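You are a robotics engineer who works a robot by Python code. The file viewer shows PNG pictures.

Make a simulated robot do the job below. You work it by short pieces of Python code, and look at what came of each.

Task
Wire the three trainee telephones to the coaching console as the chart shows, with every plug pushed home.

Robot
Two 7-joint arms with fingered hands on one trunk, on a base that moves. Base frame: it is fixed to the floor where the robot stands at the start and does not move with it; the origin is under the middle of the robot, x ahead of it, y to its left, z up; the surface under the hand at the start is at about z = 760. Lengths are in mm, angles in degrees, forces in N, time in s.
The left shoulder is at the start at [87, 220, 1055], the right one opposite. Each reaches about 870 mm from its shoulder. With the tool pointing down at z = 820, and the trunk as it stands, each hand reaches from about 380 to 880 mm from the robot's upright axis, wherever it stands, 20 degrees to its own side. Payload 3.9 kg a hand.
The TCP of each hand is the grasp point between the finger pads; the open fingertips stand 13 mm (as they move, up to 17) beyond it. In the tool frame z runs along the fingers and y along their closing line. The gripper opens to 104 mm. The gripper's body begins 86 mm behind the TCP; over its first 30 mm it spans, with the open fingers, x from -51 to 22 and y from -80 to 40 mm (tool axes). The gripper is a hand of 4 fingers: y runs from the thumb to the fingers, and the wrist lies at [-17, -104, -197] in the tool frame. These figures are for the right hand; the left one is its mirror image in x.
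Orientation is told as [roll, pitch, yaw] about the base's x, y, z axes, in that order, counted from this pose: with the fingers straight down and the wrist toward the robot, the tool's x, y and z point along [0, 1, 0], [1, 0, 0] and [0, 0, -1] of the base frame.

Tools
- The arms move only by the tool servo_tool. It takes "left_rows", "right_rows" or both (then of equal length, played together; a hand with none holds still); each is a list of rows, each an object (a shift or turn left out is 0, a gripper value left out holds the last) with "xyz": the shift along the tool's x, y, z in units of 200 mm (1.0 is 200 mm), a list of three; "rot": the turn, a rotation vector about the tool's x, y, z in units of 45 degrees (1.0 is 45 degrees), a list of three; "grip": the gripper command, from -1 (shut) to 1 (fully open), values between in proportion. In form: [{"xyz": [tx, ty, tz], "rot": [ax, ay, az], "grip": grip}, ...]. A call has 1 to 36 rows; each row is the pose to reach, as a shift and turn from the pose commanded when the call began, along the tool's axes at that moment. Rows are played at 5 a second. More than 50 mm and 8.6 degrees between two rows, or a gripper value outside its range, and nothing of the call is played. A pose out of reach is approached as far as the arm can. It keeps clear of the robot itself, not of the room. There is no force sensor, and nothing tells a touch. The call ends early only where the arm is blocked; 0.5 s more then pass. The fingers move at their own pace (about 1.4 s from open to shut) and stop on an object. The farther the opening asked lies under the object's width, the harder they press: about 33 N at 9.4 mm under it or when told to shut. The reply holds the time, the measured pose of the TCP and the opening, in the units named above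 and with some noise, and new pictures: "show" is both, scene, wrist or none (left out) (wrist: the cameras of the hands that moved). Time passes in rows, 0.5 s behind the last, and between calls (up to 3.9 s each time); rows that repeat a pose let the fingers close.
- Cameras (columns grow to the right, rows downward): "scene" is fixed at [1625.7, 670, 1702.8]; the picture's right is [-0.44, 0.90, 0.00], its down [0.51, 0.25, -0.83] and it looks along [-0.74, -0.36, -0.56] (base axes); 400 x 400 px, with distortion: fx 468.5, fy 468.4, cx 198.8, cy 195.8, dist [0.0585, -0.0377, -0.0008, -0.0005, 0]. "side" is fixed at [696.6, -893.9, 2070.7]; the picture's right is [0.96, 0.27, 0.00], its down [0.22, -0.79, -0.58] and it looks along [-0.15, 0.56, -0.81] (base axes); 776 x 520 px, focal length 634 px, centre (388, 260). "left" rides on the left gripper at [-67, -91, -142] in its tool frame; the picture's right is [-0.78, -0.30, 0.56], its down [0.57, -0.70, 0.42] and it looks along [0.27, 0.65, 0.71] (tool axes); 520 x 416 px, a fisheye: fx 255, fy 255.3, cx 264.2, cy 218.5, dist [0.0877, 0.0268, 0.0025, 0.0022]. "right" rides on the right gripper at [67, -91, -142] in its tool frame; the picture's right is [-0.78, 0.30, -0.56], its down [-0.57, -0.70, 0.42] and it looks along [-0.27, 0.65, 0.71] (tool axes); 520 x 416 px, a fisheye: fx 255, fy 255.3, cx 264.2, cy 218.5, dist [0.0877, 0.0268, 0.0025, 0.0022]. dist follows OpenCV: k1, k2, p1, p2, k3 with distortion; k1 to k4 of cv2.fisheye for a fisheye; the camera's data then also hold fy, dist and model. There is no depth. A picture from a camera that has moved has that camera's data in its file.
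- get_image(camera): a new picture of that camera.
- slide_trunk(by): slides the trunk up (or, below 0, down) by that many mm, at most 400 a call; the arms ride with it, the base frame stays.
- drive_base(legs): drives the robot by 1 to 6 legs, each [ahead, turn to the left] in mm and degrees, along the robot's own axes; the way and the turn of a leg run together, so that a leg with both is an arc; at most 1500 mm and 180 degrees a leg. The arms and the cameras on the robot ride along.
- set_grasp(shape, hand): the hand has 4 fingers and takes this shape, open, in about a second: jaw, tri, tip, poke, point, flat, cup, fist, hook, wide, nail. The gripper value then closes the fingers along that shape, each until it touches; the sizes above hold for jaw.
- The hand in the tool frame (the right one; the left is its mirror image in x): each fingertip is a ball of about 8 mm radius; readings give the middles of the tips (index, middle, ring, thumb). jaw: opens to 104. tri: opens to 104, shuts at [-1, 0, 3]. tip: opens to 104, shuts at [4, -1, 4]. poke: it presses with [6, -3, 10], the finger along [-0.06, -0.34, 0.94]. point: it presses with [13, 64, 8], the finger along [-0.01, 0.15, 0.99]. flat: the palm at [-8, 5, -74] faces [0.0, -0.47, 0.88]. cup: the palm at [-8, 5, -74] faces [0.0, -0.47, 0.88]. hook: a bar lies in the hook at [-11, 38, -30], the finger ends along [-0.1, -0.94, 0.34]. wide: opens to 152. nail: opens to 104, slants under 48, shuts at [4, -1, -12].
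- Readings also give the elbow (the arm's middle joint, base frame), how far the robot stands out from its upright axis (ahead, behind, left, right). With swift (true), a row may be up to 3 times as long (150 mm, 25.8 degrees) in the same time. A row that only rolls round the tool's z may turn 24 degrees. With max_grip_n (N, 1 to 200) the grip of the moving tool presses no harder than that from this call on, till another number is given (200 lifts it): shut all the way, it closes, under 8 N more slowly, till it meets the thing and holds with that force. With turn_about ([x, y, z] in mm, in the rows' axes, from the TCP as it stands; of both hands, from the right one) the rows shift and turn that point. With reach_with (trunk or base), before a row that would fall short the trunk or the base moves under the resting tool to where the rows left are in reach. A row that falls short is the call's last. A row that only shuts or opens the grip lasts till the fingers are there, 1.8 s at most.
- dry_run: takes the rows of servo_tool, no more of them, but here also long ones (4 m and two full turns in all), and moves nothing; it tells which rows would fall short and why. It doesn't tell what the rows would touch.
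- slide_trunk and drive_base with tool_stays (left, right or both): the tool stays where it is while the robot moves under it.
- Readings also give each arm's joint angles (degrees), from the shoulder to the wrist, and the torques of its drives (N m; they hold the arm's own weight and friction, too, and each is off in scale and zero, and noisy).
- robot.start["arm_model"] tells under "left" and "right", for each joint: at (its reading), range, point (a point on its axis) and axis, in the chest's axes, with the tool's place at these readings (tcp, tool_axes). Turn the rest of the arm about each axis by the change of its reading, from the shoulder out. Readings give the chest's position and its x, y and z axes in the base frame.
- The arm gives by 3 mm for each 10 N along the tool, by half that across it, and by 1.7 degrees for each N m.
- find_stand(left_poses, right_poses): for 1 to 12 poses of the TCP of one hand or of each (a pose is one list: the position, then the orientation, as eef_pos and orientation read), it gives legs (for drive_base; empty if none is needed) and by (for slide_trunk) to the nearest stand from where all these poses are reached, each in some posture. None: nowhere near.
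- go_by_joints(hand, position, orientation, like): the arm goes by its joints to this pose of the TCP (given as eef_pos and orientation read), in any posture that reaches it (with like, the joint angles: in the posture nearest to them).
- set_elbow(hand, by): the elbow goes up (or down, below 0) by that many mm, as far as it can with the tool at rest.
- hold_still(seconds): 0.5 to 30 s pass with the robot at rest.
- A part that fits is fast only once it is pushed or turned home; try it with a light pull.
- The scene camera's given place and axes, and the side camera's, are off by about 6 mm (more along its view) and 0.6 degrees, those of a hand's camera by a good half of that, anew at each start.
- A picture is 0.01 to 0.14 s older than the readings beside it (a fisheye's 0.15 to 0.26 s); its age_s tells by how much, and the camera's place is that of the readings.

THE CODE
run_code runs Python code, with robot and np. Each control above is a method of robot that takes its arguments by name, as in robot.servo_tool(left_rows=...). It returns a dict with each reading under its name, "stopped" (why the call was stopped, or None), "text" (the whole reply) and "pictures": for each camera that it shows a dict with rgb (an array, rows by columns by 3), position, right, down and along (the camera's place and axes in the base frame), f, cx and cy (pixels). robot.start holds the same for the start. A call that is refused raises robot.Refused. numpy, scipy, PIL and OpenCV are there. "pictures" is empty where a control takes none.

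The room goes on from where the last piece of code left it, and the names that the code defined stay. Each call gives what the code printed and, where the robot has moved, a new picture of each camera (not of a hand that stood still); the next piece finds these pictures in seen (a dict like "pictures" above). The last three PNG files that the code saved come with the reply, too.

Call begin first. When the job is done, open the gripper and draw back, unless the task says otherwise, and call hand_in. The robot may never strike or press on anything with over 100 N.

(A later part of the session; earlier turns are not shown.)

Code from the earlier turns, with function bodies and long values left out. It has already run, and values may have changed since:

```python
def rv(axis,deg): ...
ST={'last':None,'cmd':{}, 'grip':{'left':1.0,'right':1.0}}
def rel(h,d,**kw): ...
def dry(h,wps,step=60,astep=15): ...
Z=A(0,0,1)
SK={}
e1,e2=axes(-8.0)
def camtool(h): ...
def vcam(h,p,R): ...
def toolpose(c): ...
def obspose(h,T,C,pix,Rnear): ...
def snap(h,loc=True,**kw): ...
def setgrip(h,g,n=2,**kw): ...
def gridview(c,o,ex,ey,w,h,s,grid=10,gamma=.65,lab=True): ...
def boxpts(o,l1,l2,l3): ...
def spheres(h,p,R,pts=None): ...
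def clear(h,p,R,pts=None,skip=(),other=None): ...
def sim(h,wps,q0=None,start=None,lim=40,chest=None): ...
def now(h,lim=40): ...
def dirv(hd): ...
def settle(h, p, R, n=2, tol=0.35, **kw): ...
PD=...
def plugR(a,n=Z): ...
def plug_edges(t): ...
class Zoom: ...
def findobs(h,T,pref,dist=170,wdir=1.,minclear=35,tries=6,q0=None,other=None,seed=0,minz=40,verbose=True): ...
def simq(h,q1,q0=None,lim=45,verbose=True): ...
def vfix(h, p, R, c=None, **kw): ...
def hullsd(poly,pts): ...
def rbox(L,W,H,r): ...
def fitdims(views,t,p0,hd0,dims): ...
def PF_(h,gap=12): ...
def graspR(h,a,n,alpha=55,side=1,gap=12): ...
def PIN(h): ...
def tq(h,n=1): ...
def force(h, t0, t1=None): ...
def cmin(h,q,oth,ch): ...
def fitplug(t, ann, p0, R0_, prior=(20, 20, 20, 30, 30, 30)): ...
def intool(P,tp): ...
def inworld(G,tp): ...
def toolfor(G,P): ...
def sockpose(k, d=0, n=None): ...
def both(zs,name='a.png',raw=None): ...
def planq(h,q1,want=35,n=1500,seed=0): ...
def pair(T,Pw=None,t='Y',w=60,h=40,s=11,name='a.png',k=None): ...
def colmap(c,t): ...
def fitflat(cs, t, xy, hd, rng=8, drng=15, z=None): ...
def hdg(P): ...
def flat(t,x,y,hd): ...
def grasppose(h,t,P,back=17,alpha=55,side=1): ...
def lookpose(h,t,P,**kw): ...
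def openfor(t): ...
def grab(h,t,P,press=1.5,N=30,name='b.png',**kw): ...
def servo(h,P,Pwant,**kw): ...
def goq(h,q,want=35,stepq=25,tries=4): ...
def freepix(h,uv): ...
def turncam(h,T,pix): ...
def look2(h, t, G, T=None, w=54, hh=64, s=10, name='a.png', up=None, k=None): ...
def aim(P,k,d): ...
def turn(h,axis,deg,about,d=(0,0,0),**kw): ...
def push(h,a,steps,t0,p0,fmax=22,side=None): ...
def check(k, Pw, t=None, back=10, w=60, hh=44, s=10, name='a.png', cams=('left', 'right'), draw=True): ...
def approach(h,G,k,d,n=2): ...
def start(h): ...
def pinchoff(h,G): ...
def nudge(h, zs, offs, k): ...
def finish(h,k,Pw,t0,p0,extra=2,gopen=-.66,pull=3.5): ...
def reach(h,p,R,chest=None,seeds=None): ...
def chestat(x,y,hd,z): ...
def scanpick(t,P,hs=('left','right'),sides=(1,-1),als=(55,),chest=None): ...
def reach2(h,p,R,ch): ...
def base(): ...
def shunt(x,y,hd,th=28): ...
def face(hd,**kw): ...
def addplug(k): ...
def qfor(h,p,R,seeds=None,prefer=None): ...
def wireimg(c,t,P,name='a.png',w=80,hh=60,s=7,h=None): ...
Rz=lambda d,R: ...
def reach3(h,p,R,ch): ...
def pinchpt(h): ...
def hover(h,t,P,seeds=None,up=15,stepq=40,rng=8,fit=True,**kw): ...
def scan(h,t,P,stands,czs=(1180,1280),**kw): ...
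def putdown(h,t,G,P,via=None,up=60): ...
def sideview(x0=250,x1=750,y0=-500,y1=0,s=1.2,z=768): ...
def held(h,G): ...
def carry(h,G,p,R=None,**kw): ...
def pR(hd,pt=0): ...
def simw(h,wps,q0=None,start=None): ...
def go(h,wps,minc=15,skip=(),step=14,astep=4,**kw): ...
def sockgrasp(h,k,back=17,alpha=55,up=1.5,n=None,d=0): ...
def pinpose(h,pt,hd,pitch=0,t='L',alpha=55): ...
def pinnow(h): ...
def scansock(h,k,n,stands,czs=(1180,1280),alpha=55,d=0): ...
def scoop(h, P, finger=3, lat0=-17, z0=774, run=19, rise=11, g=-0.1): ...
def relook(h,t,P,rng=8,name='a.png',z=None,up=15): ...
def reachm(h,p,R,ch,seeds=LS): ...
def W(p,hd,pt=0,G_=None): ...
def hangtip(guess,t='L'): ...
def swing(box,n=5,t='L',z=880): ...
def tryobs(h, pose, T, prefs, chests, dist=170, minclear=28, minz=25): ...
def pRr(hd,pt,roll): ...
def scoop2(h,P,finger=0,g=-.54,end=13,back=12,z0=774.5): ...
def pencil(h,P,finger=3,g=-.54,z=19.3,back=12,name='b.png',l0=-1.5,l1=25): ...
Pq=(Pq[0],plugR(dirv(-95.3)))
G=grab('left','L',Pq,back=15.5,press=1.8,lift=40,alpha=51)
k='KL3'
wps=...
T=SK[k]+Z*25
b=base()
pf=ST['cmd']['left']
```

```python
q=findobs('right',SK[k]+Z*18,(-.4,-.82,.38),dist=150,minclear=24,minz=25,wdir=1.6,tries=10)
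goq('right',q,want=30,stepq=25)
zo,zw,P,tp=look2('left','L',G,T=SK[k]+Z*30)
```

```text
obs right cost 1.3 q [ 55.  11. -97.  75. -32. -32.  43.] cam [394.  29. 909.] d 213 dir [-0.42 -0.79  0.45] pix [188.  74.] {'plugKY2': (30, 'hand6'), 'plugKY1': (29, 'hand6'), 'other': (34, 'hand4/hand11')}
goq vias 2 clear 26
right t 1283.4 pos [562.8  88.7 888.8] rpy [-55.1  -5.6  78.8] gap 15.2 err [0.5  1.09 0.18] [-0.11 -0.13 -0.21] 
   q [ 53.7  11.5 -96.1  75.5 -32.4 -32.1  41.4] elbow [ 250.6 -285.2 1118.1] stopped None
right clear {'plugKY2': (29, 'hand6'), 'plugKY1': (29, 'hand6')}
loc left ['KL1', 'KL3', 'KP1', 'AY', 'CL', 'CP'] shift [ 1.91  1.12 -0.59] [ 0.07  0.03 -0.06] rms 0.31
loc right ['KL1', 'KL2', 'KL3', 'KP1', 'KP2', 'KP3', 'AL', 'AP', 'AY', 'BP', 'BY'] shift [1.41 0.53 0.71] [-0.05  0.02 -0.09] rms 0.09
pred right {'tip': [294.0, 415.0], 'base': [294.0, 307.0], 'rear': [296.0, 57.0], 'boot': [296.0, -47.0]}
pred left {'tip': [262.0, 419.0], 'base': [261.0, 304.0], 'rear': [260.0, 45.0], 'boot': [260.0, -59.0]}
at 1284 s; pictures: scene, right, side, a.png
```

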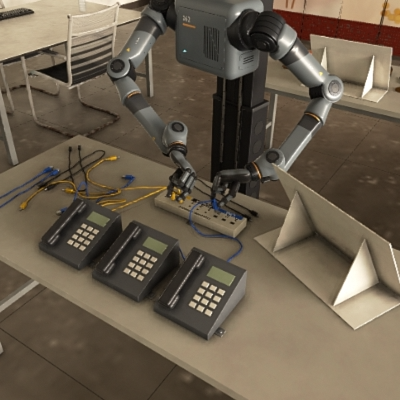

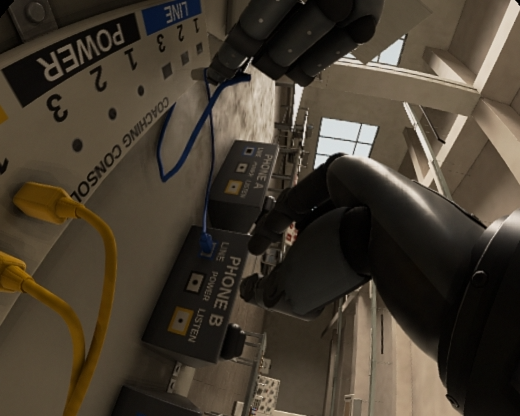

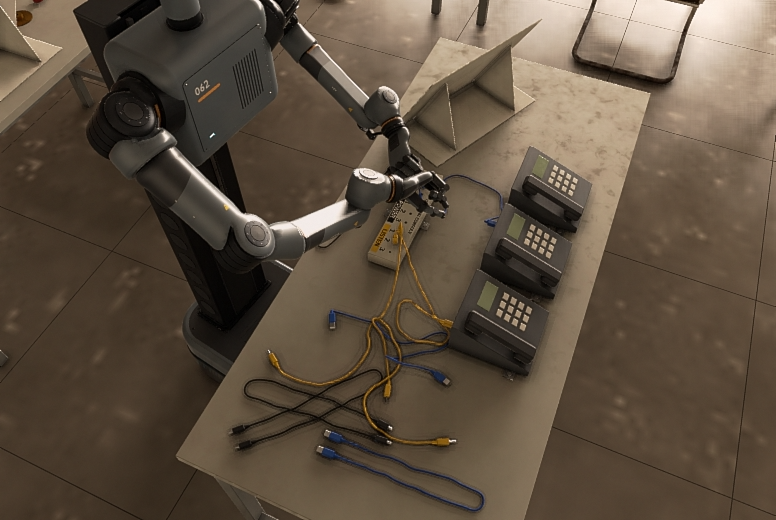

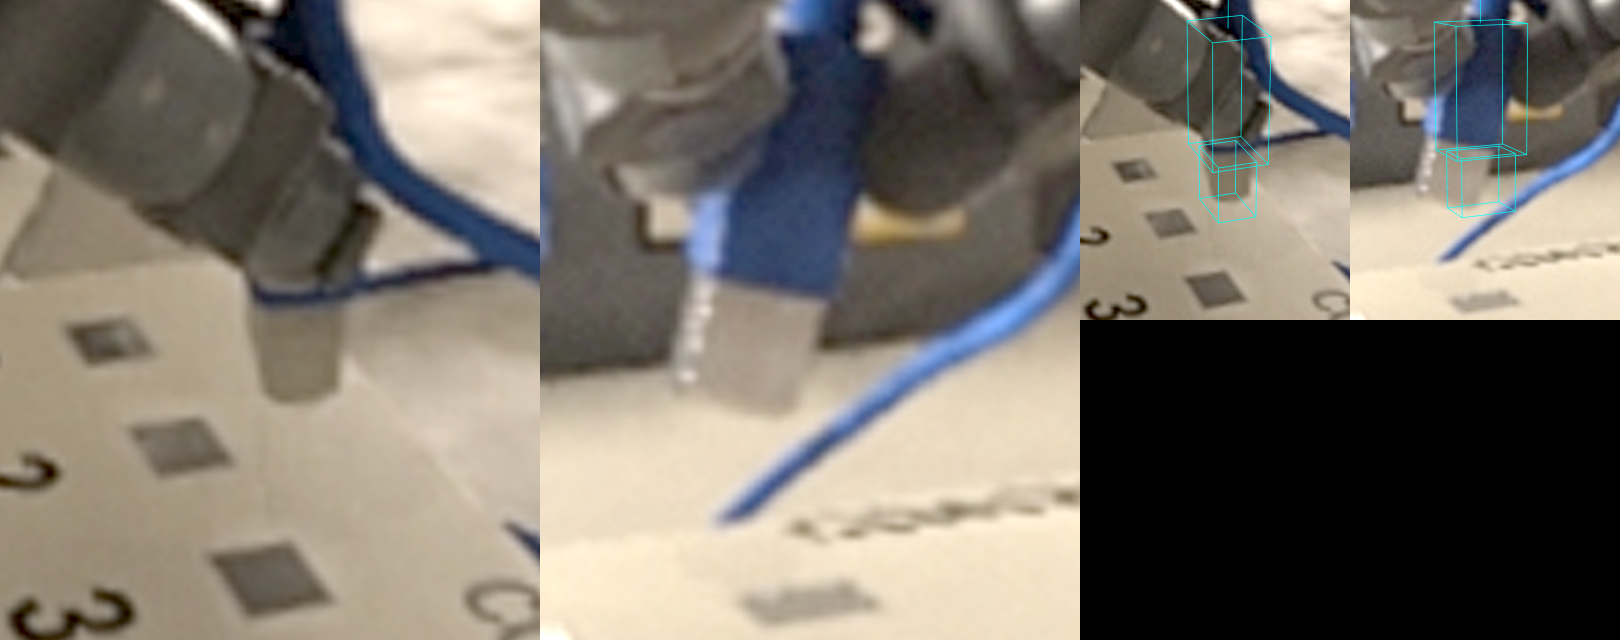

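```python
P1=fitplug('L',[(zo,'tip',301,388),(zo,'base',298,288),(zw,'tip',195,404),(zw,'base',221,288),(zw,'rear',264,40)],*P,prior=(3,4,4,.5,10,10))
P1=(P1[0],rv(P1[1][:,0],14)@P1[1]); print(P1[1].T)
G=intool(P1,tp)
pf=toolfor(G,sockpose(k,0,n=-e1)); print({kk:v for kk,v in clear('left',*pf).items() if v[0]<60}); pf=toolfor(G,sockpose(k,28,n=-e1)); print(simw('left',[pf]))
```

```text
fit dx [-0.85 -3.66 -1.93  0.    4.71 -8.91] res mm [ 0.1 -0.8  0.2 -0.4  0.6  0.4 -0.1  0.7  0.   0.1]
[[ 0.1   0.14 -0.99]
 [-0.36 -0.92 -0.17]
 [-0.93  0.38 -0.04]]
{'console': (2, 'hand5'), 'table': (45, 'hand6'), 'other': (53, 'hand13/hand4')}
(array([-41.08,  28.94,  -6.17, 104.7 , -41.25,  21.06,  15.63]), np.float64(4.20730658560925e-13), 24.92155572829104, {'chart': (47, 'hand17'), 'console': (30, 'hand5'), 'phoneA': (208, 'hand0'), 'hsA': (222, 'hand0'), 'phoneB': (208, 'hand0'), 'hsB': (222, 'hand0'), 'phoneC': (208, 'hand0'), 'hsC': (266, 'hand3'), 'plugKY2': (113, 'hand4'), 'plugCY': (282, 'hand4'), 'plugKY1': (81, 'hand4'), 'plugBL': (163, 'hand0'), 'table': (73, 'hand6'), 'other': (36, 'hand11/hand4')})
at 1284 s; pictures: none, as the robot has not moved
```

```python
servo('left',P1,sockpose(k,22,n=-e1),step=4,astep=2); now('left',50)
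zo,zw,P,tp=look2('left','L',G,T=SK[k]+Z*20)
```

```text
servo d [-4.93 -2.8  -9.89] [-8.71  4.83 13.85]
left clear {'console': (24, 'hand5'), 'other': (42, 'hand11/hand4')}
loc left ['KL1', 'KL2', 'KL3', 'KP1', 'AP', 'AY', 'BY', 'CL', 'CP'] shift [0.54 0.43 0.46] [-0.04  0.01 -0.03] rms 0.15
loc right ['KL1', 'KL3', 'KP1', 'KP2', 'KP3', 'AL', 'AP', 'AY', 'BP', 'BY'] shift [1.28 0.35 0.69] [-0.07  0.03 -0.07] rms 0.13
pred right {'tip': [260.0, 411.0], 'base': [260.0, 306.0], 'rear': [259.0, 60.0], 'boot': [259.0, -43.0]}
pred left {'tip': [262.0, 426.0], 'base': [263.0, 310.0], 'rear': [264.0, 46.0], 'boot': [264.0, -59.0]}
at 1288 s; pictures: scene, left, side, a.png
```

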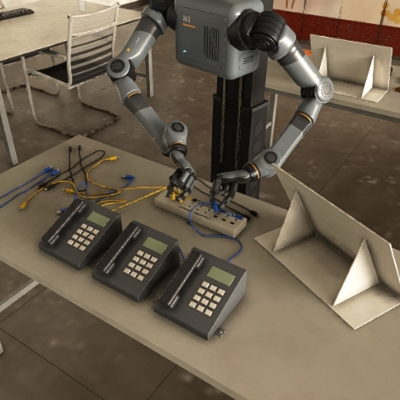

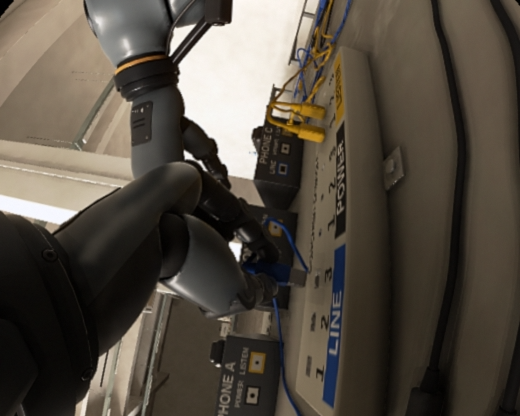

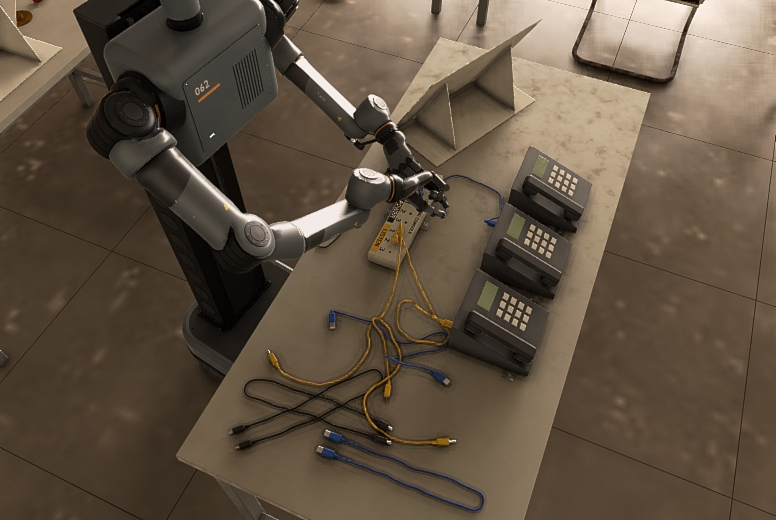

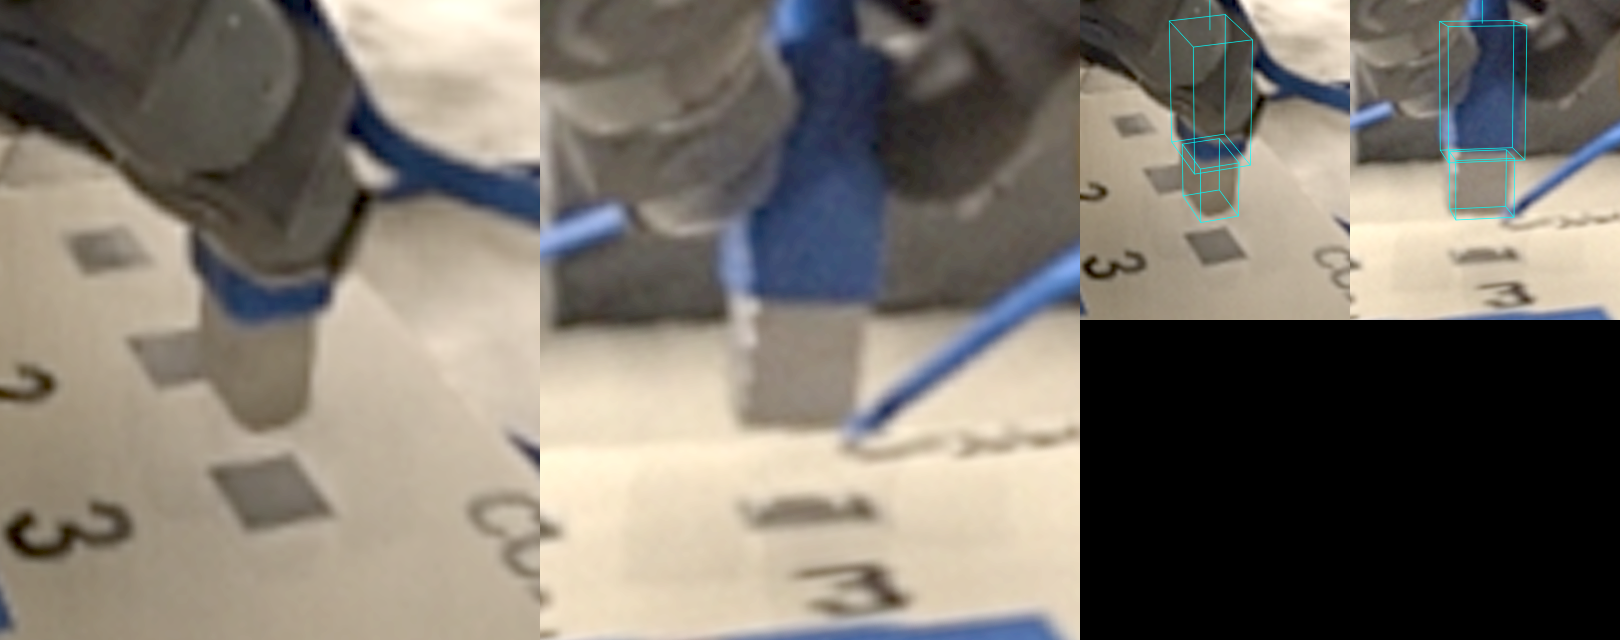

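```python
P1=fitplug('L',[(zo,'tip',257,409),(zo,'base',260,300),(zw,'tip',255,424),(zw,'base',260,303),(zw,'rear',268,40)],*P,prior=(3,3,3,.5,3,3)); G=intool(P1,tp)
Pw=approach('left',G,k,15); zs=check(k,Pw)
```

```text
fit dx [-0.41 -0.26 -0.11  0.   -1.21 -1.62] res mm [-0.  -0.4  0.   0.1  0.2 -0.2  0.   0.2 -0.   0.2]
servo d [ 0.73 -1.27 -6.74] [-2.05 -0.88  0.29]
servo d [ 0.25 -0.07 -0.56] [ 0.15  0.03 -0.31]
at 1291 s; pictures: scene, left, side, a.png
```

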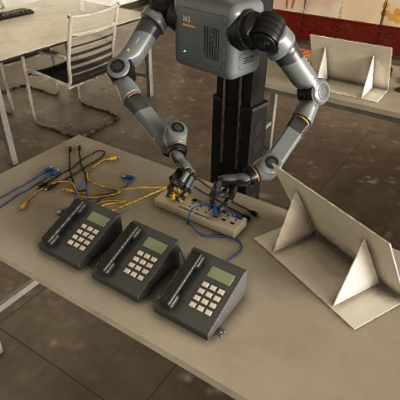

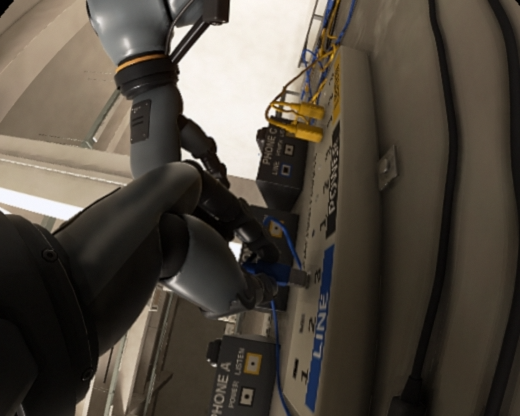

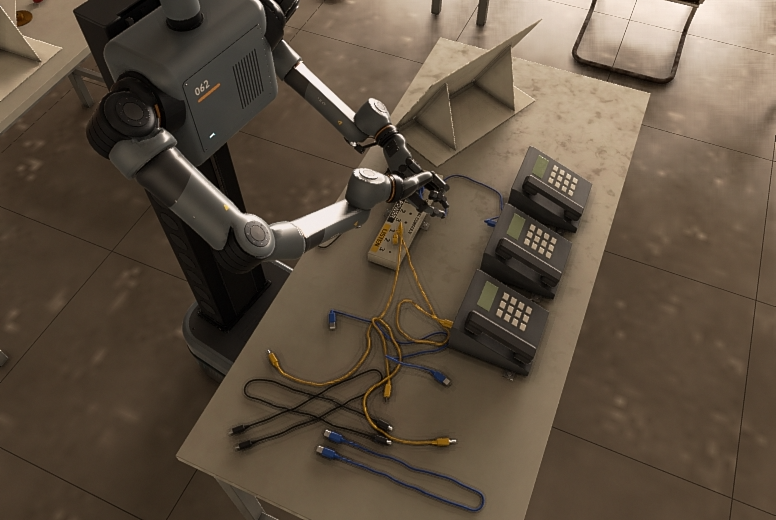

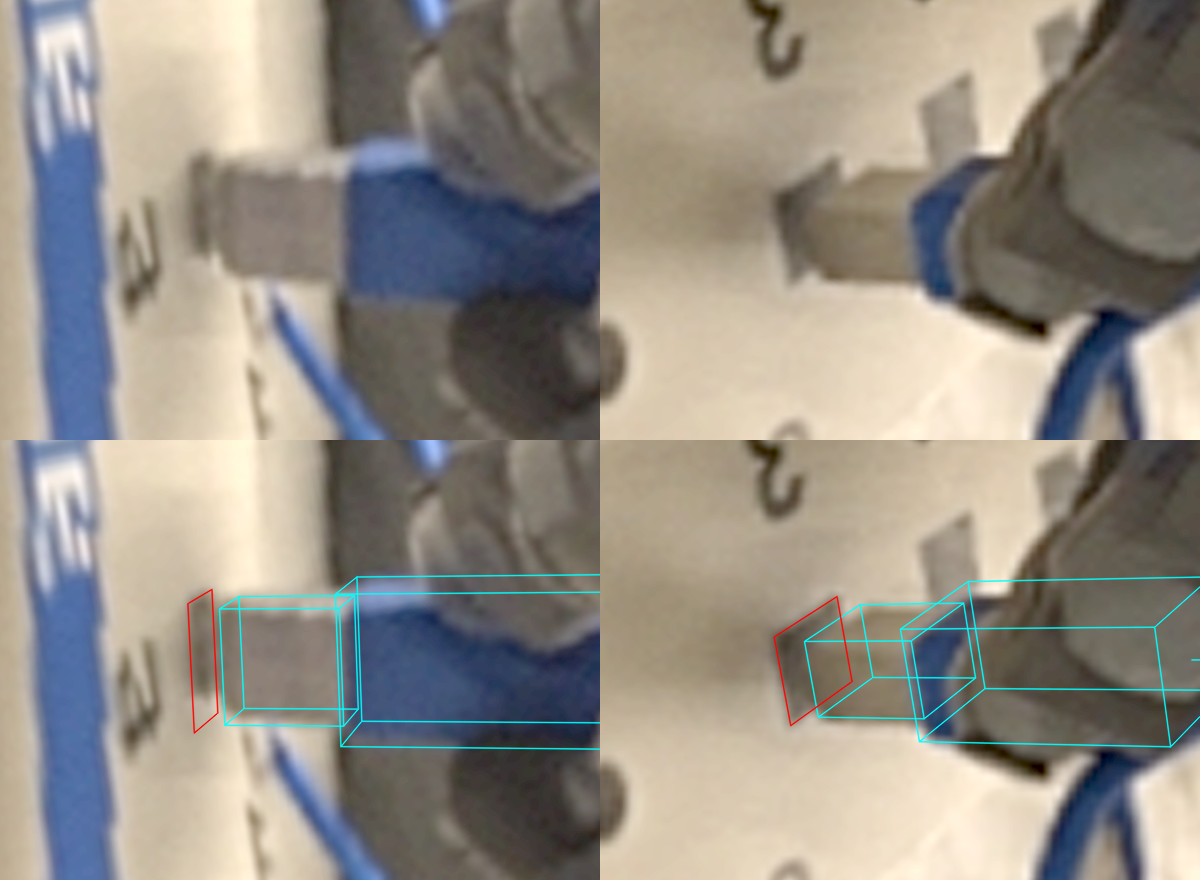

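```python
nudge('left',zs,[-3,5],k)
t0,p0=start('left'); nn=Pw[1][:,2]; push('left',-Z,[2.5,2.5,2.5],t0,p0,fmax=8)
zs=check(k,aim(Pw,k,8),draw=False,w=50,hh=40,s=14)
```

```text
nudge [-0.62 -0.11  0.  ]
cmd 2.5 meas 4.1 side [0.4 0.3 0. ] F [-1.  1.  1.] gap 7.7
cmd 5.0 meas 4.5 side [-1.1  1.2  0. ] F [-2.  1.  2.] gap 7.6
cmd 7.5 meas 7.7 side [-1.3 -1.4  0. ] F [-2. -2.  2.] gap 5.0
at 1295 s; pictures: scene, left, side, a.png
```

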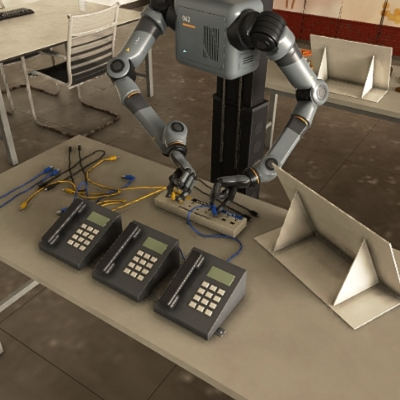

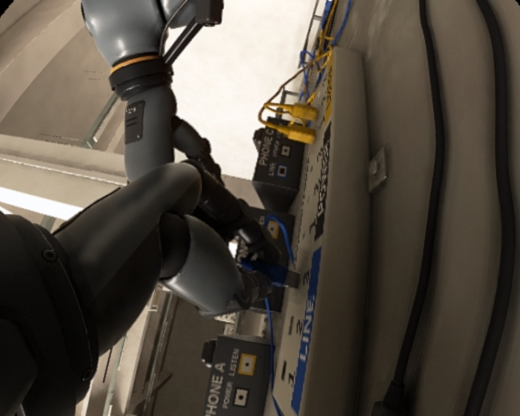

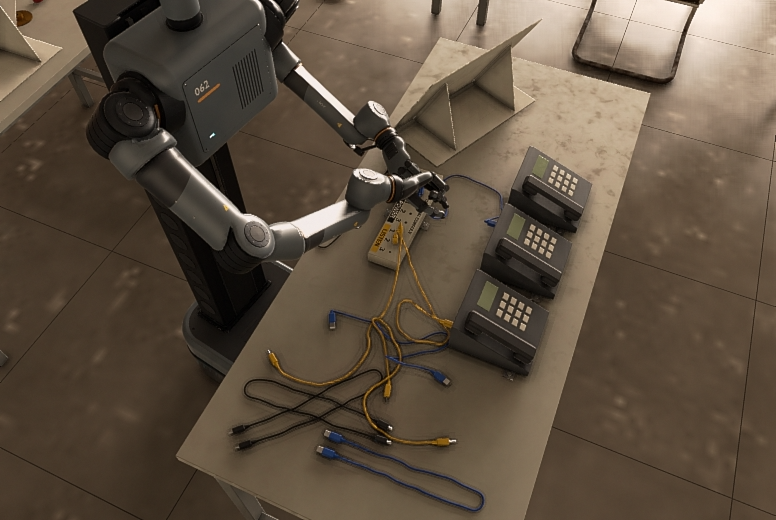

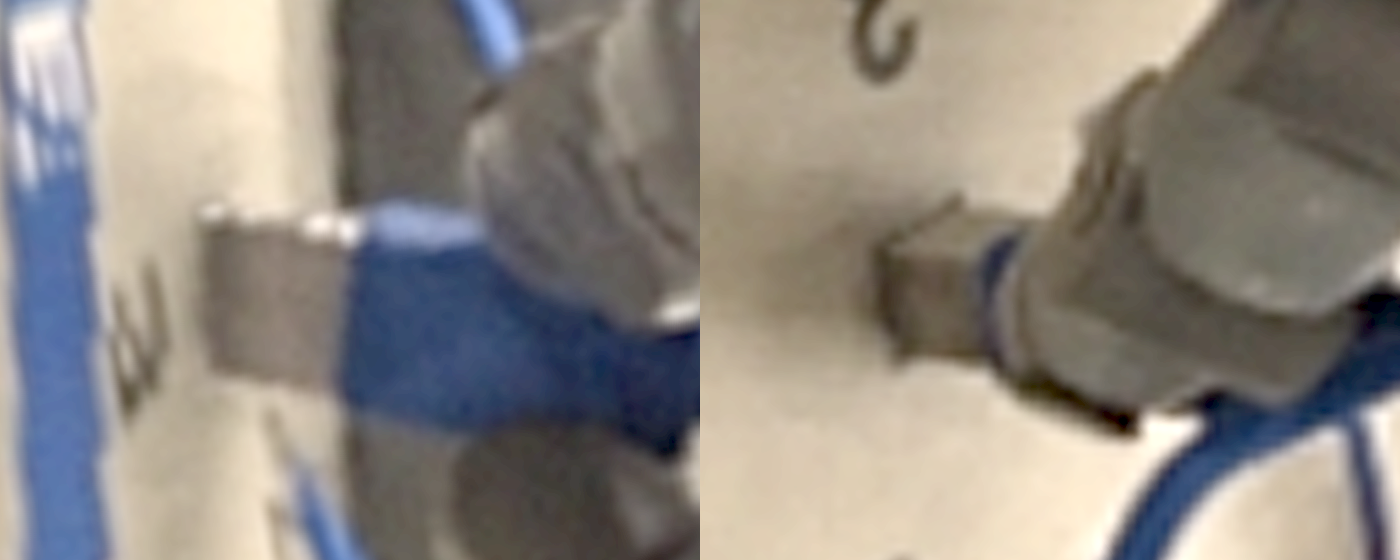

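```python
nudge('left',zs,[48,12],k); print(force('left',t0),ST['last']['left_finger_gap'])
zs=check(k,aim(Pw,k,8),draw=False,w=50,hh=40,s=14,name='b.png')
push('left',-Z,[2,2],t0,p0,fmax=8)
zs=check(k,aim(Pw,k,8),draw=False,w=50,hh=40,s=14)
```

```text
nudge [0.77 3.36 0.  ]
[-1.72 -6.32  0.79] 3.8
cmd 9.5 meas 7.5 side [-0.1  0.5  0. ] F [-2. -5.  4.] gap 3.7
cmd 11.5 meas 9.4 side [-0.1 -1.   0. ] F [-3. -4.  7.] gap 3.8
at 1299 s; pictures: scene, side, b.png, a.png
```

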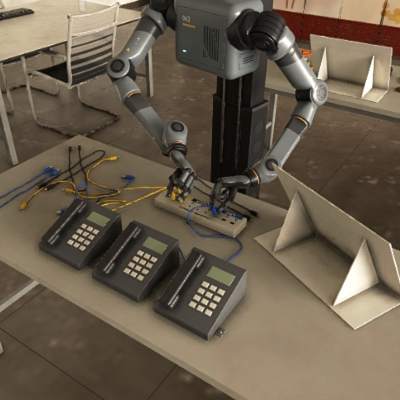

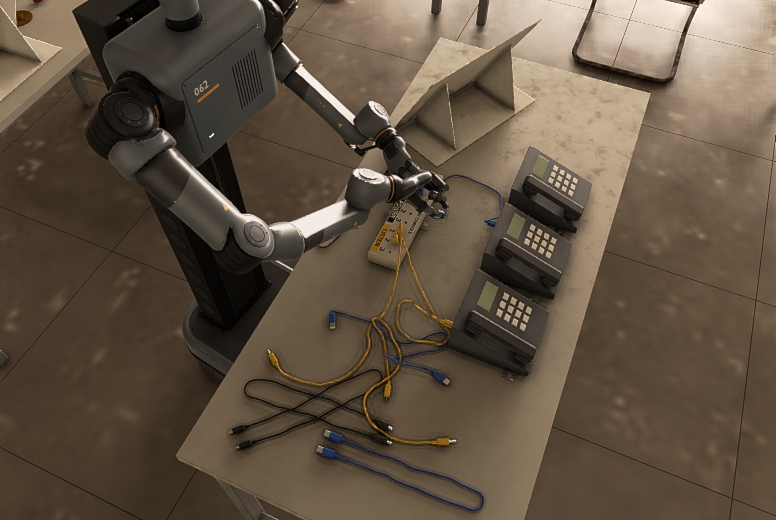

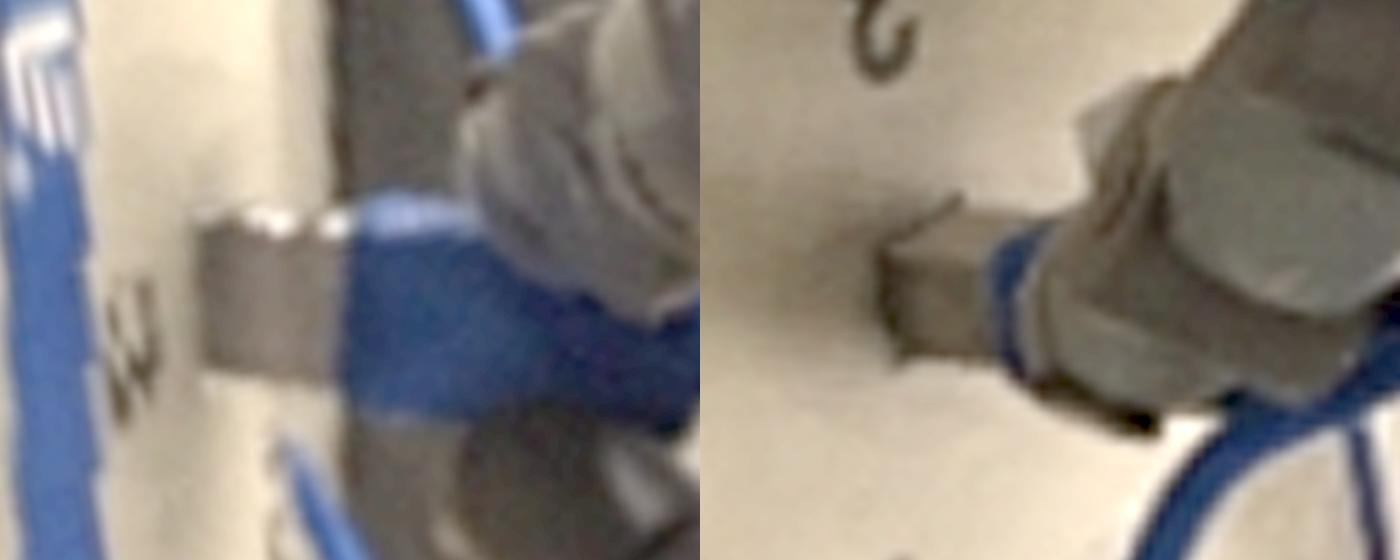

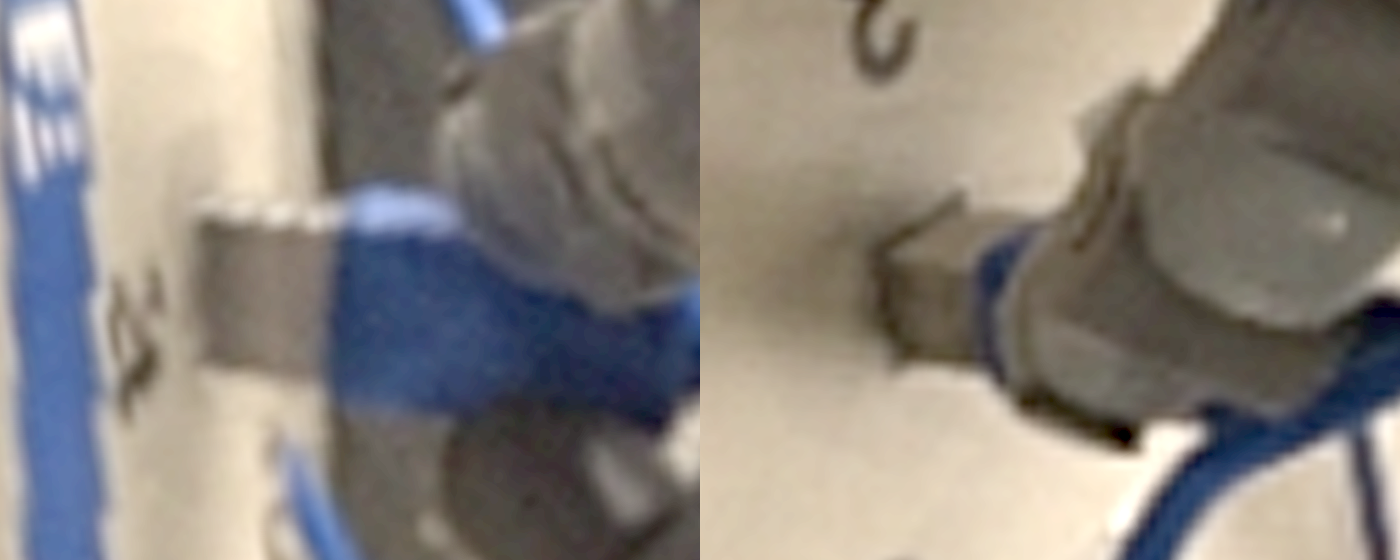

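```python
nudge('left',zs,[8,8],k)
push('left',-Z,[2.5,2.5,2.5,2.5],t0,p0,fmax=14)
zs=check(k,aim(Pw,k,3),draw=False,w=50,hh=40,s=14)
```

```text
nudge [-0.28  0.7   0.  ]
cmd 14.0 meas 11.7 side [-1.2  0.7  0. ] F [-2. -4.  7.] gap 4.1
cmd 16.5 meas 12.9 side [-0.5  1.1  0. ] F [-3. -3. 11.] gap 4.2
cmd 19.0 meas 12.1 side [-1.7  0.4  0. ] F [-4. -2. 14.] gap 4.2
force limit
at 1303 s; pictures: scene, left, side, a.png
```

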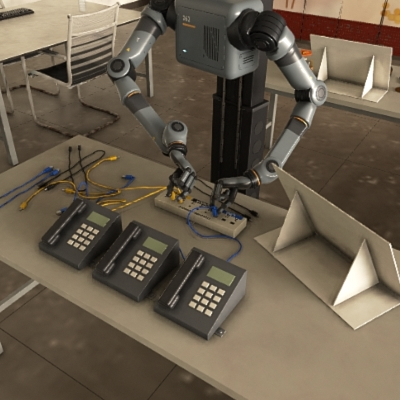

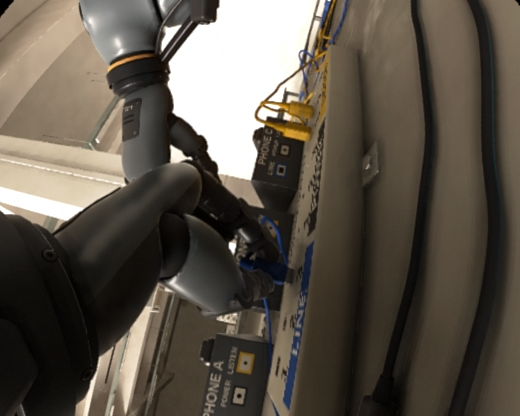

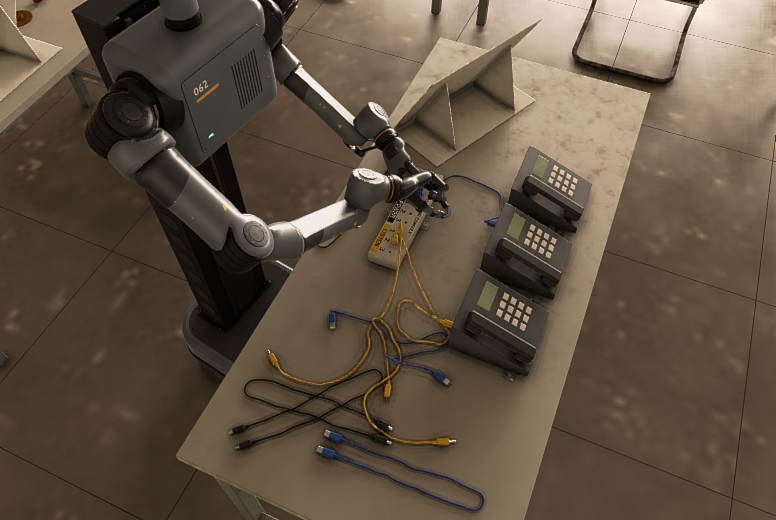

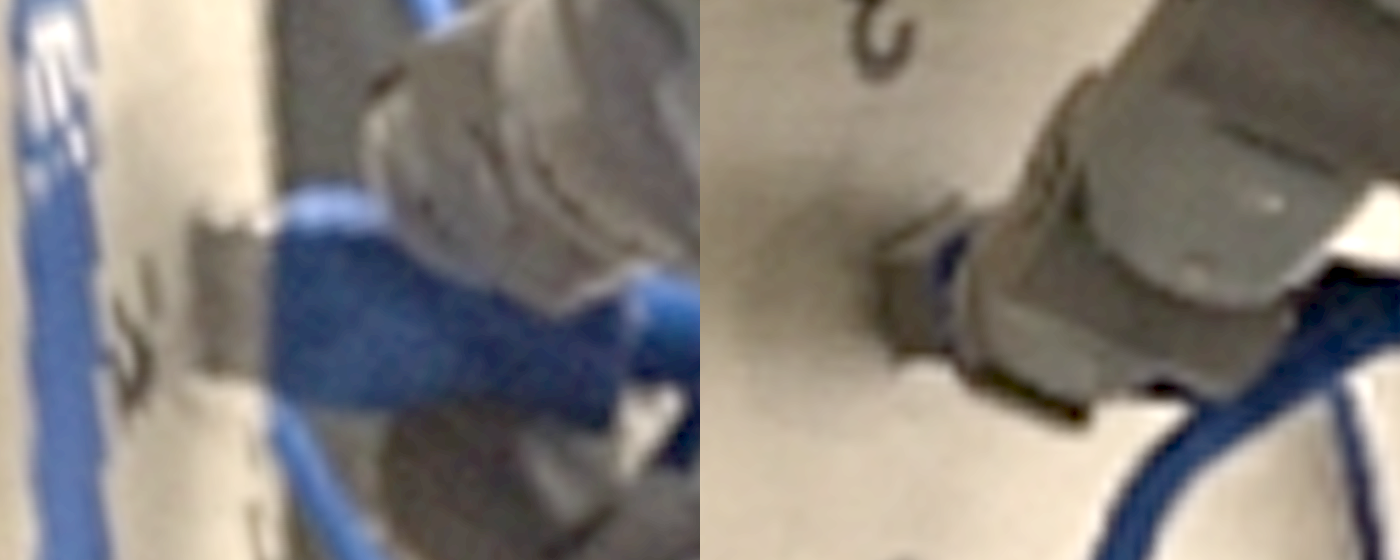

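```python
nudge('left',zs,[14,0],k)
push('left',-Z,[2,2],t0,p0,fmax=19)
zs=check(k,aim(Pw,k,0),draw=False,w=50,hh=40,s=14)
```

```text
nudge [0.47 0.9  0.  ]
cmd 21.0 meas 13.6 side [-0.7  0.8  0. ] F [-5. -2. 17.] gap 4.4
cmd 23.0 meas 17.5 side [-2.1  1.   0. ] F [-6. -3. 14.] gap 4.4
at 1307 s; pictures: scene, left, side, a.png
```

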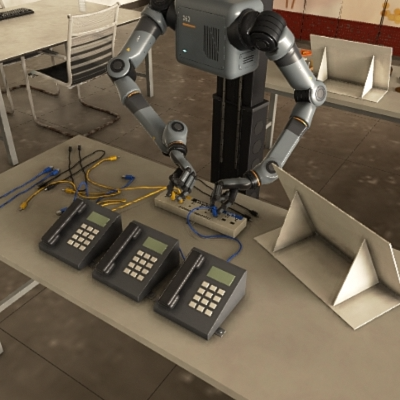

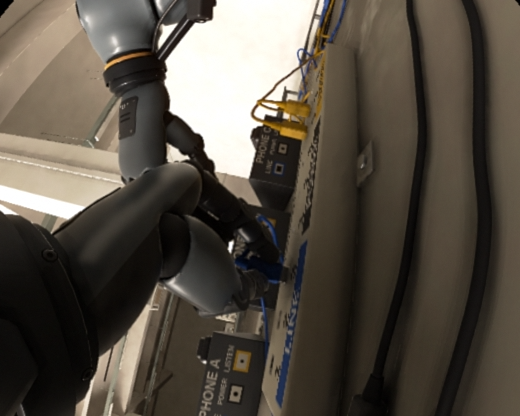

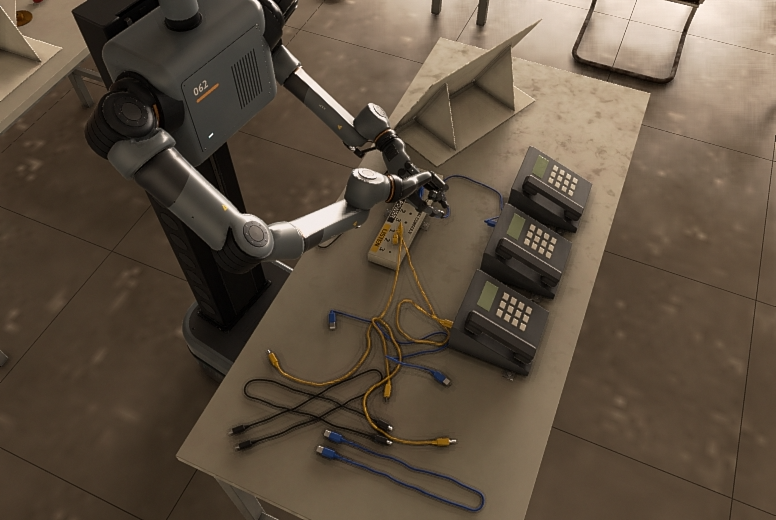

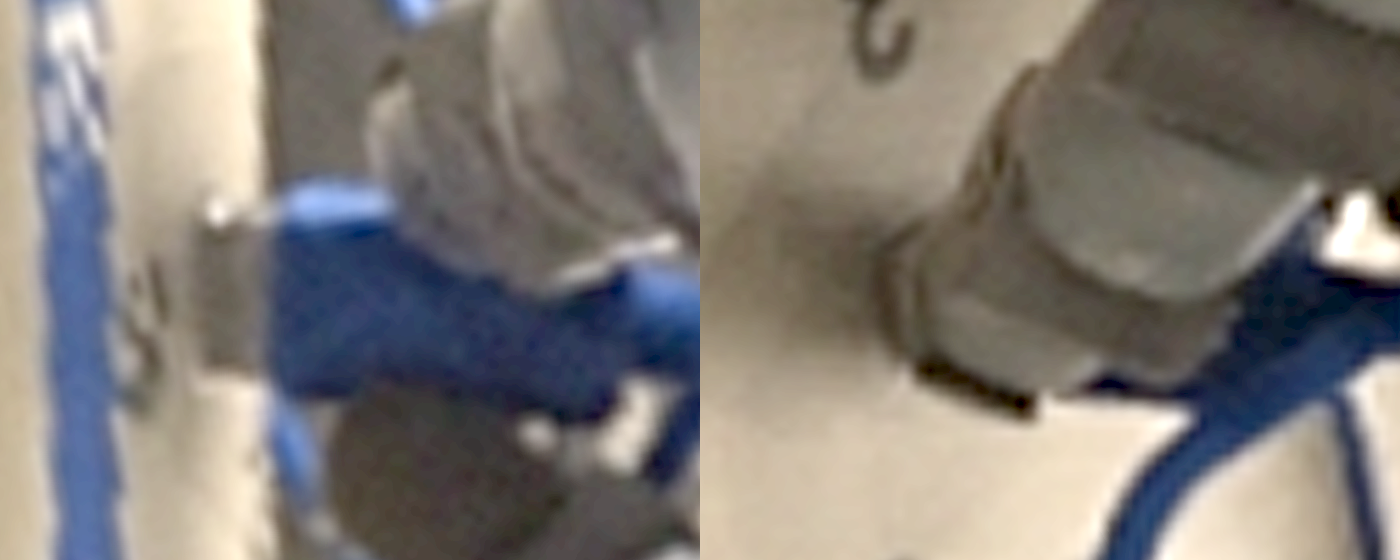

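```python
rel('left',(-1.5,-1,5.5),step=1.5,quiet=True,hold=1); print(force('left',t0))
setgrip('left',-.5,n=4)
rel('left',(-10,0,14),step=5,quiet=True)
zs=check(k,aim(Pw,k,5),w=70,hh=44,s=9,back=18)
```

```text
[-1.69 -3.38  5.54]
at 1312 s; pictures: scene, left, side, a.png
```

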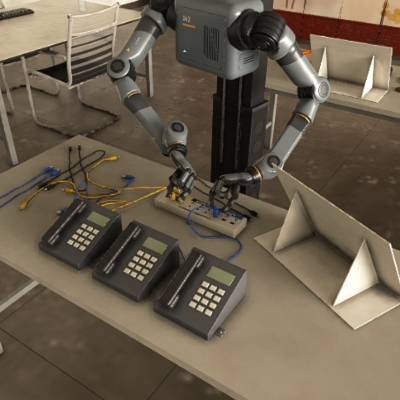

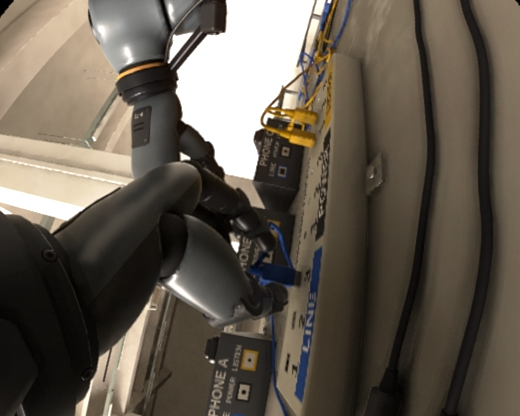

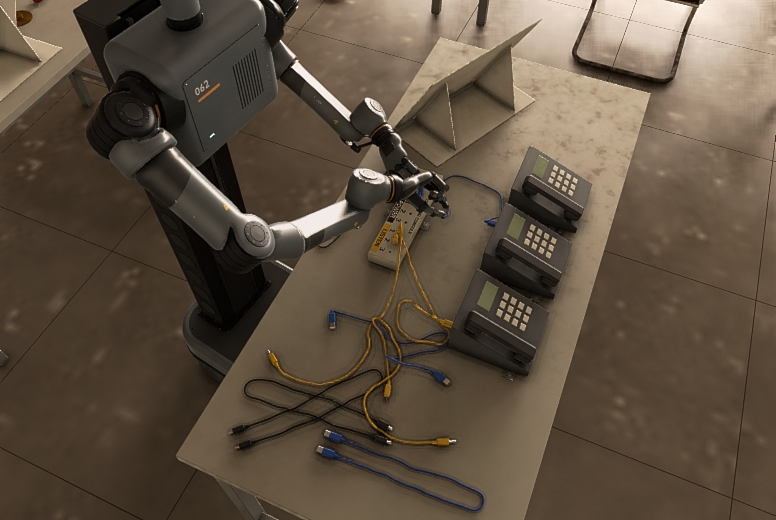

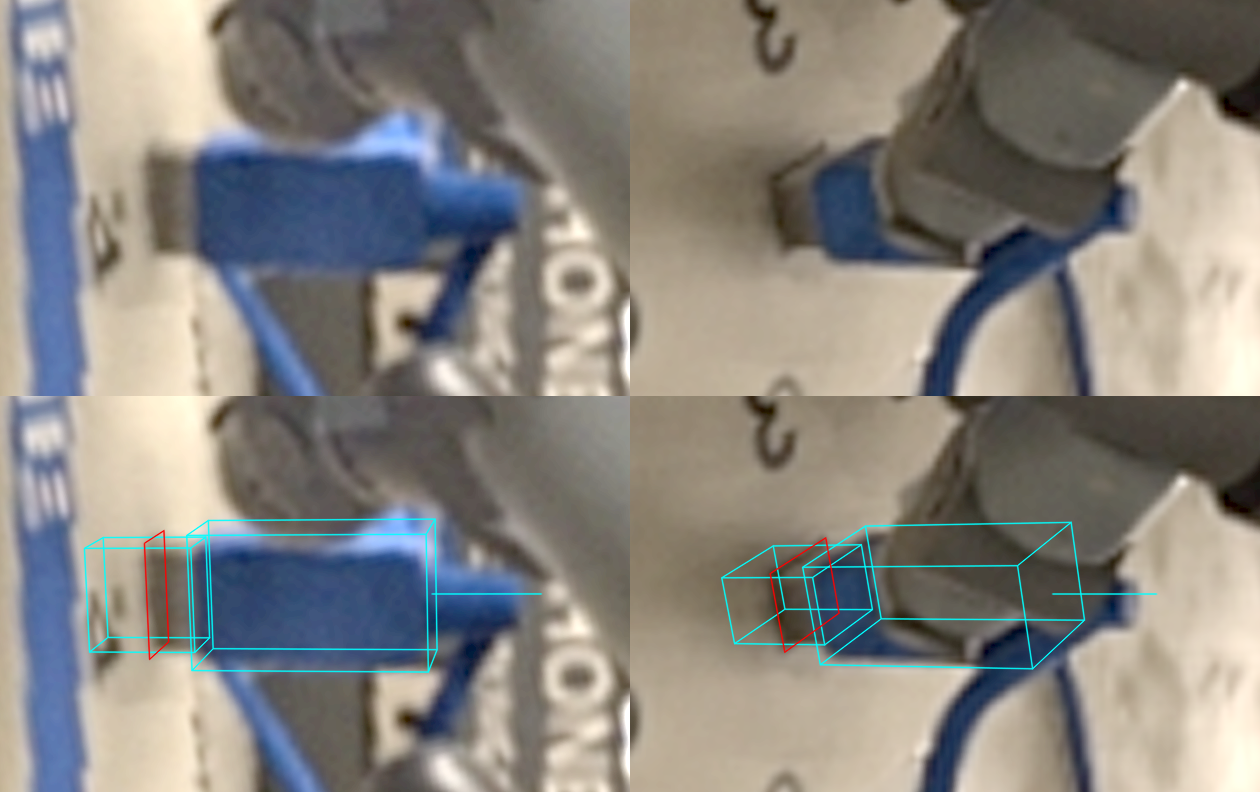

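```python
import inspect
names=[n for n,v in list(globals().items()) if callable(v) and getattr(v,'__module__',None) in (None,'__main__') or inspect.isfunction(v)]
out=[]
for n in names:
    try:
        f_=globals()[n]
        try: inspect.getsource(f_); s='*'
        except: s=''
        out.append(s+n+str(inspect.signature(f_))[:150])
    except Exception as e: pass
print('\n'.join(o for o in out if not o.startswith(('*least','*minim'))))
print(PD)
zs=check(k,aim(Pw,k,0))
```

```text
save(rgb, name, scale=2, crop=None, gamma=1)
A(*a)
unit(v)
rpy2R(o)
R2rpy(R)
rv(axis, deg)
camR(c)
proj(c, P)
ray(c, uv)
onplane(c, uv, z=760, n=(0, 0, 1), p0=None)
tri(obs)
plane_view(c, o, ex, ey, w, h, s)
top(c, x0, x1, y0, y1, z=760, s=1.5, grid=50, gamma=0.7)
look(c, target, fov=60, size=800, up=(0, 0, 1), gamma=0.75)
meas(h, r=None)
sync(h=None)
rep(h, r=None)
mkrows(h, wps, step=30, astep=6, start=None)
torows(poses, start, grip=None)
path(h, wps, grip=None, step=30, astep=6, quiet=False, hold=0, **kw)
move(h, p=None, R=None, **kw)
rel(h, d, **kw)
dry(h, wps, step=60, astep=15)
trunk(by, **kw)
drive(legs, **kw)
shape(h, s)
gbj(h, p, R, like=None)
pic(cam)
fk(h, q, chest=None)
ik(h, p, R, q0, chest=None, it=60, margin=2)
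setgrip(h, g, n=2, **kw)
f(h, T, C, pix, Rnear)
*view(h, p, o, **kw)
axes(hd)
sock_axes(k)
detect(c, k, W=36, s=5, search=8)
*sheet(ids, cams=None, W=36, s=2.5, search=10)
*adj(c, x)
*resid(x, nc, pv, full=False)
*cal(c)
*localize(c, search=5, ks=None, verbose=True, thr=0.8)
graspR(h, a, n, alpha=55, side=1, gap=12)
_fk(h, q, chest)
chestnow()
rlog(M)
bestik(h, p, R, chest=None, seeds=None)
camtool(h)
vcam(h, p, R)
toolpose(c)
obspose(h, T, C, pix, Rnear)
snap(h, loc=True, **kw)
gridview(c, o, ex, ey, w, h, s, grid=10, gamma=0.65, lab=True)
boxpts(o, l1, l2, l3)
spheres(h, p, R, pts=None)
clear(h, p, R, pts=None, skip=(), other=None)
sim(h, wps, q0=None, start=None, lim=40, chest=None)
now(h, lim=40)
PIN(h)
dirv(hd)
settle(h, p, R, n=2, tol=0.35, **kw)
plugR(a, n=array([0., 0., 1.]))
plug_edges(t)
freepix(h, uv)
findobs(h, T, pref, dist=170, wdir=1.0, minclear=35, tries=8, q0=None, other=None, seed=0, minz=40, verbose=True)
simq(h, q1, q0=None, lim=45, verbose=True)
goq(h, q, want=35, stepq=25, tries=4)
*vfix(h, p, R, c=None, **kw)
colmap(c, t)
hullsd(poly, pts)
rbox(L, W, H, r)
*fitdims(views, t, p0, hd0, dims)
PF_(h, gap=12)
tq(h, n=1)
force(h, t0, t1=None)
cmin(h, q, oth, ch)
planq(h, q1, want=35, n=1500, seed=0)
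fitplug(t, ann, p0, R0_, prior=(20, 20, 20, 30, 30, 30))
intool(P, tp)
inworld(G, tp)
toolfor(G, P)
sockpose(k, d=0, n=None)
both(zs, name='a.png', raw=None)
turncam(h, T, pix)
servo(h, P, Pwant, **kw)
aim(P, k, d)
push(h, a, steps, t0, p0, fmax=22, side=None)
*pair(T, Pw=None, t='Y', w=60, h=40, s=11, name='a.png', k=None)
turn(h, axis, deg, about, d=(0, 0, 0), **kw)
fitflat(cs, t, xy, hd, rng=8, drng=15, z=None)
hdg(P)
flat(t, x, y, hd)
grasppose(h, t, P, back=17, alpha=55, side=1)
lookpose(h, t, P, **kw)
openfor(t)
grab(h, t, P, press=1.5, N=30, name='b.png', lift=35, dz=0, front=0, **kw)
look2(h, t, G, T=None, w=54, hh=64, s=10, name='a.png', up=None, k=None)
check(k, Pw, t=None, back=10, w=60, hh=44, s=10, name='a.png', cams=('left', 'right'), draw=True)
approach(h, G, k, d, n=2)
start(h)
pinchoff(h, G)
nudge(h, zs, offs, k)
finish(h, k, Pw, t0, p0, extra=2, gopen=-0.66, pull=3.5)
*reach(h, p, R, chest=None, seeds=None)
*chestat(x, y, hd, z)
*scanpick(t, P, hs=('left', 'right'), sides=(1, -1), als=(55,), chest=None)
*reach2(h, p, R, ch)
base()
shunt(x, y, hd, th=28)
face(hd, **kw)
addplug(k)
qfor(h, p, R, seeds=None, prefer=None)
wireimg(c, t, P, name='a.png', w=80, hh=60, s=7, h=None)
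*Rz(d, R)
*reach3(h, p, R, ch)
scan(h, t, P, stands, czs=(1180, 1280), **kw)
*pinchpt(h)
hover(h, t, P, seeds=None, up=15, stepq=40, rng=8, fit=True, **kw)
putdown(h, t, G, P, via=None, up=60)
*sideview(x0=250, x1=750, y0=-500, y1=0, s=1.2, z=768)
*held(h, G)
*carry(h, G, p, R=None, **kw)
*pR(hd, pt=0)
*simw(h, wps, q0=None, start=None)
*go(h, wps, minc=15, skip=(), step=14, astep=4, **kw)
*sockgrasp(h, k, back=17, alpha=55, up=1.5, n=None, d=0)
*pinpose(h, pt, hd, pitch=0, t='L', alpha=55)
*pinnow(h)
*scansock(h, k, n, stands, czs=(1180, 1280), alpha=55, d=0)
*scoop(h, P, finger=3, lat0=-17, z0=774, run=19, rise=11, g=-0.1)
*relook(h, t, P, rng=8, name='a.png', z=None, up=15)
*reachm(h, p, R, ch, seeds=[[20, 10, -35, 75, -25, -85, 140], [40, 40, -60, 90, 0, -80, 120], [20, 50, -60, 110, 0, -30, 80], [30, 30, -40, 120, -30, -30, 12
*W(p, hd, pt=0, G_=None)
*hangtip(guess, t='L')
*swing(box, n=5, t='L', z=880)
*tryobs(h, pose, T, prefs, chests, dist=170, minclear=28, minz=25)
*pRr(hd, pt, roll)
*scoop2(h, P, finger=0, g=-0.54, end=13, back=12, z0=774.5)
*pencil(h, P, finger=3, g=-0.54, z=19.3, back=12, name='b.png', l0=-1.5, l1=25)
{'Y': {'L': 25.5, 'W': 11.2, 'H': 11.2, 'nl': 14, 'nw': 3.5, 'nh': 3.5, 'rnd': True}, 'P': {'L': 26, 'W': 12, 'H': 12, 'nl': 11, 'nw': 5.5, 'nh': 5.5, 'rnd': True}, 'L': {'L': 26, 'W': 15, 'H': 11.5, 'nl': 12, 'nw': 11.7, 'nh': 8, 'rnd': False}, 'N': {'L': 26, 'W': 11.5, 'H': 15, 'nl': 12, 'nw': 8, 'nh': 11.7, 'rnd': False}}
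at 1313 s; pictures: scene, side, a.png
```

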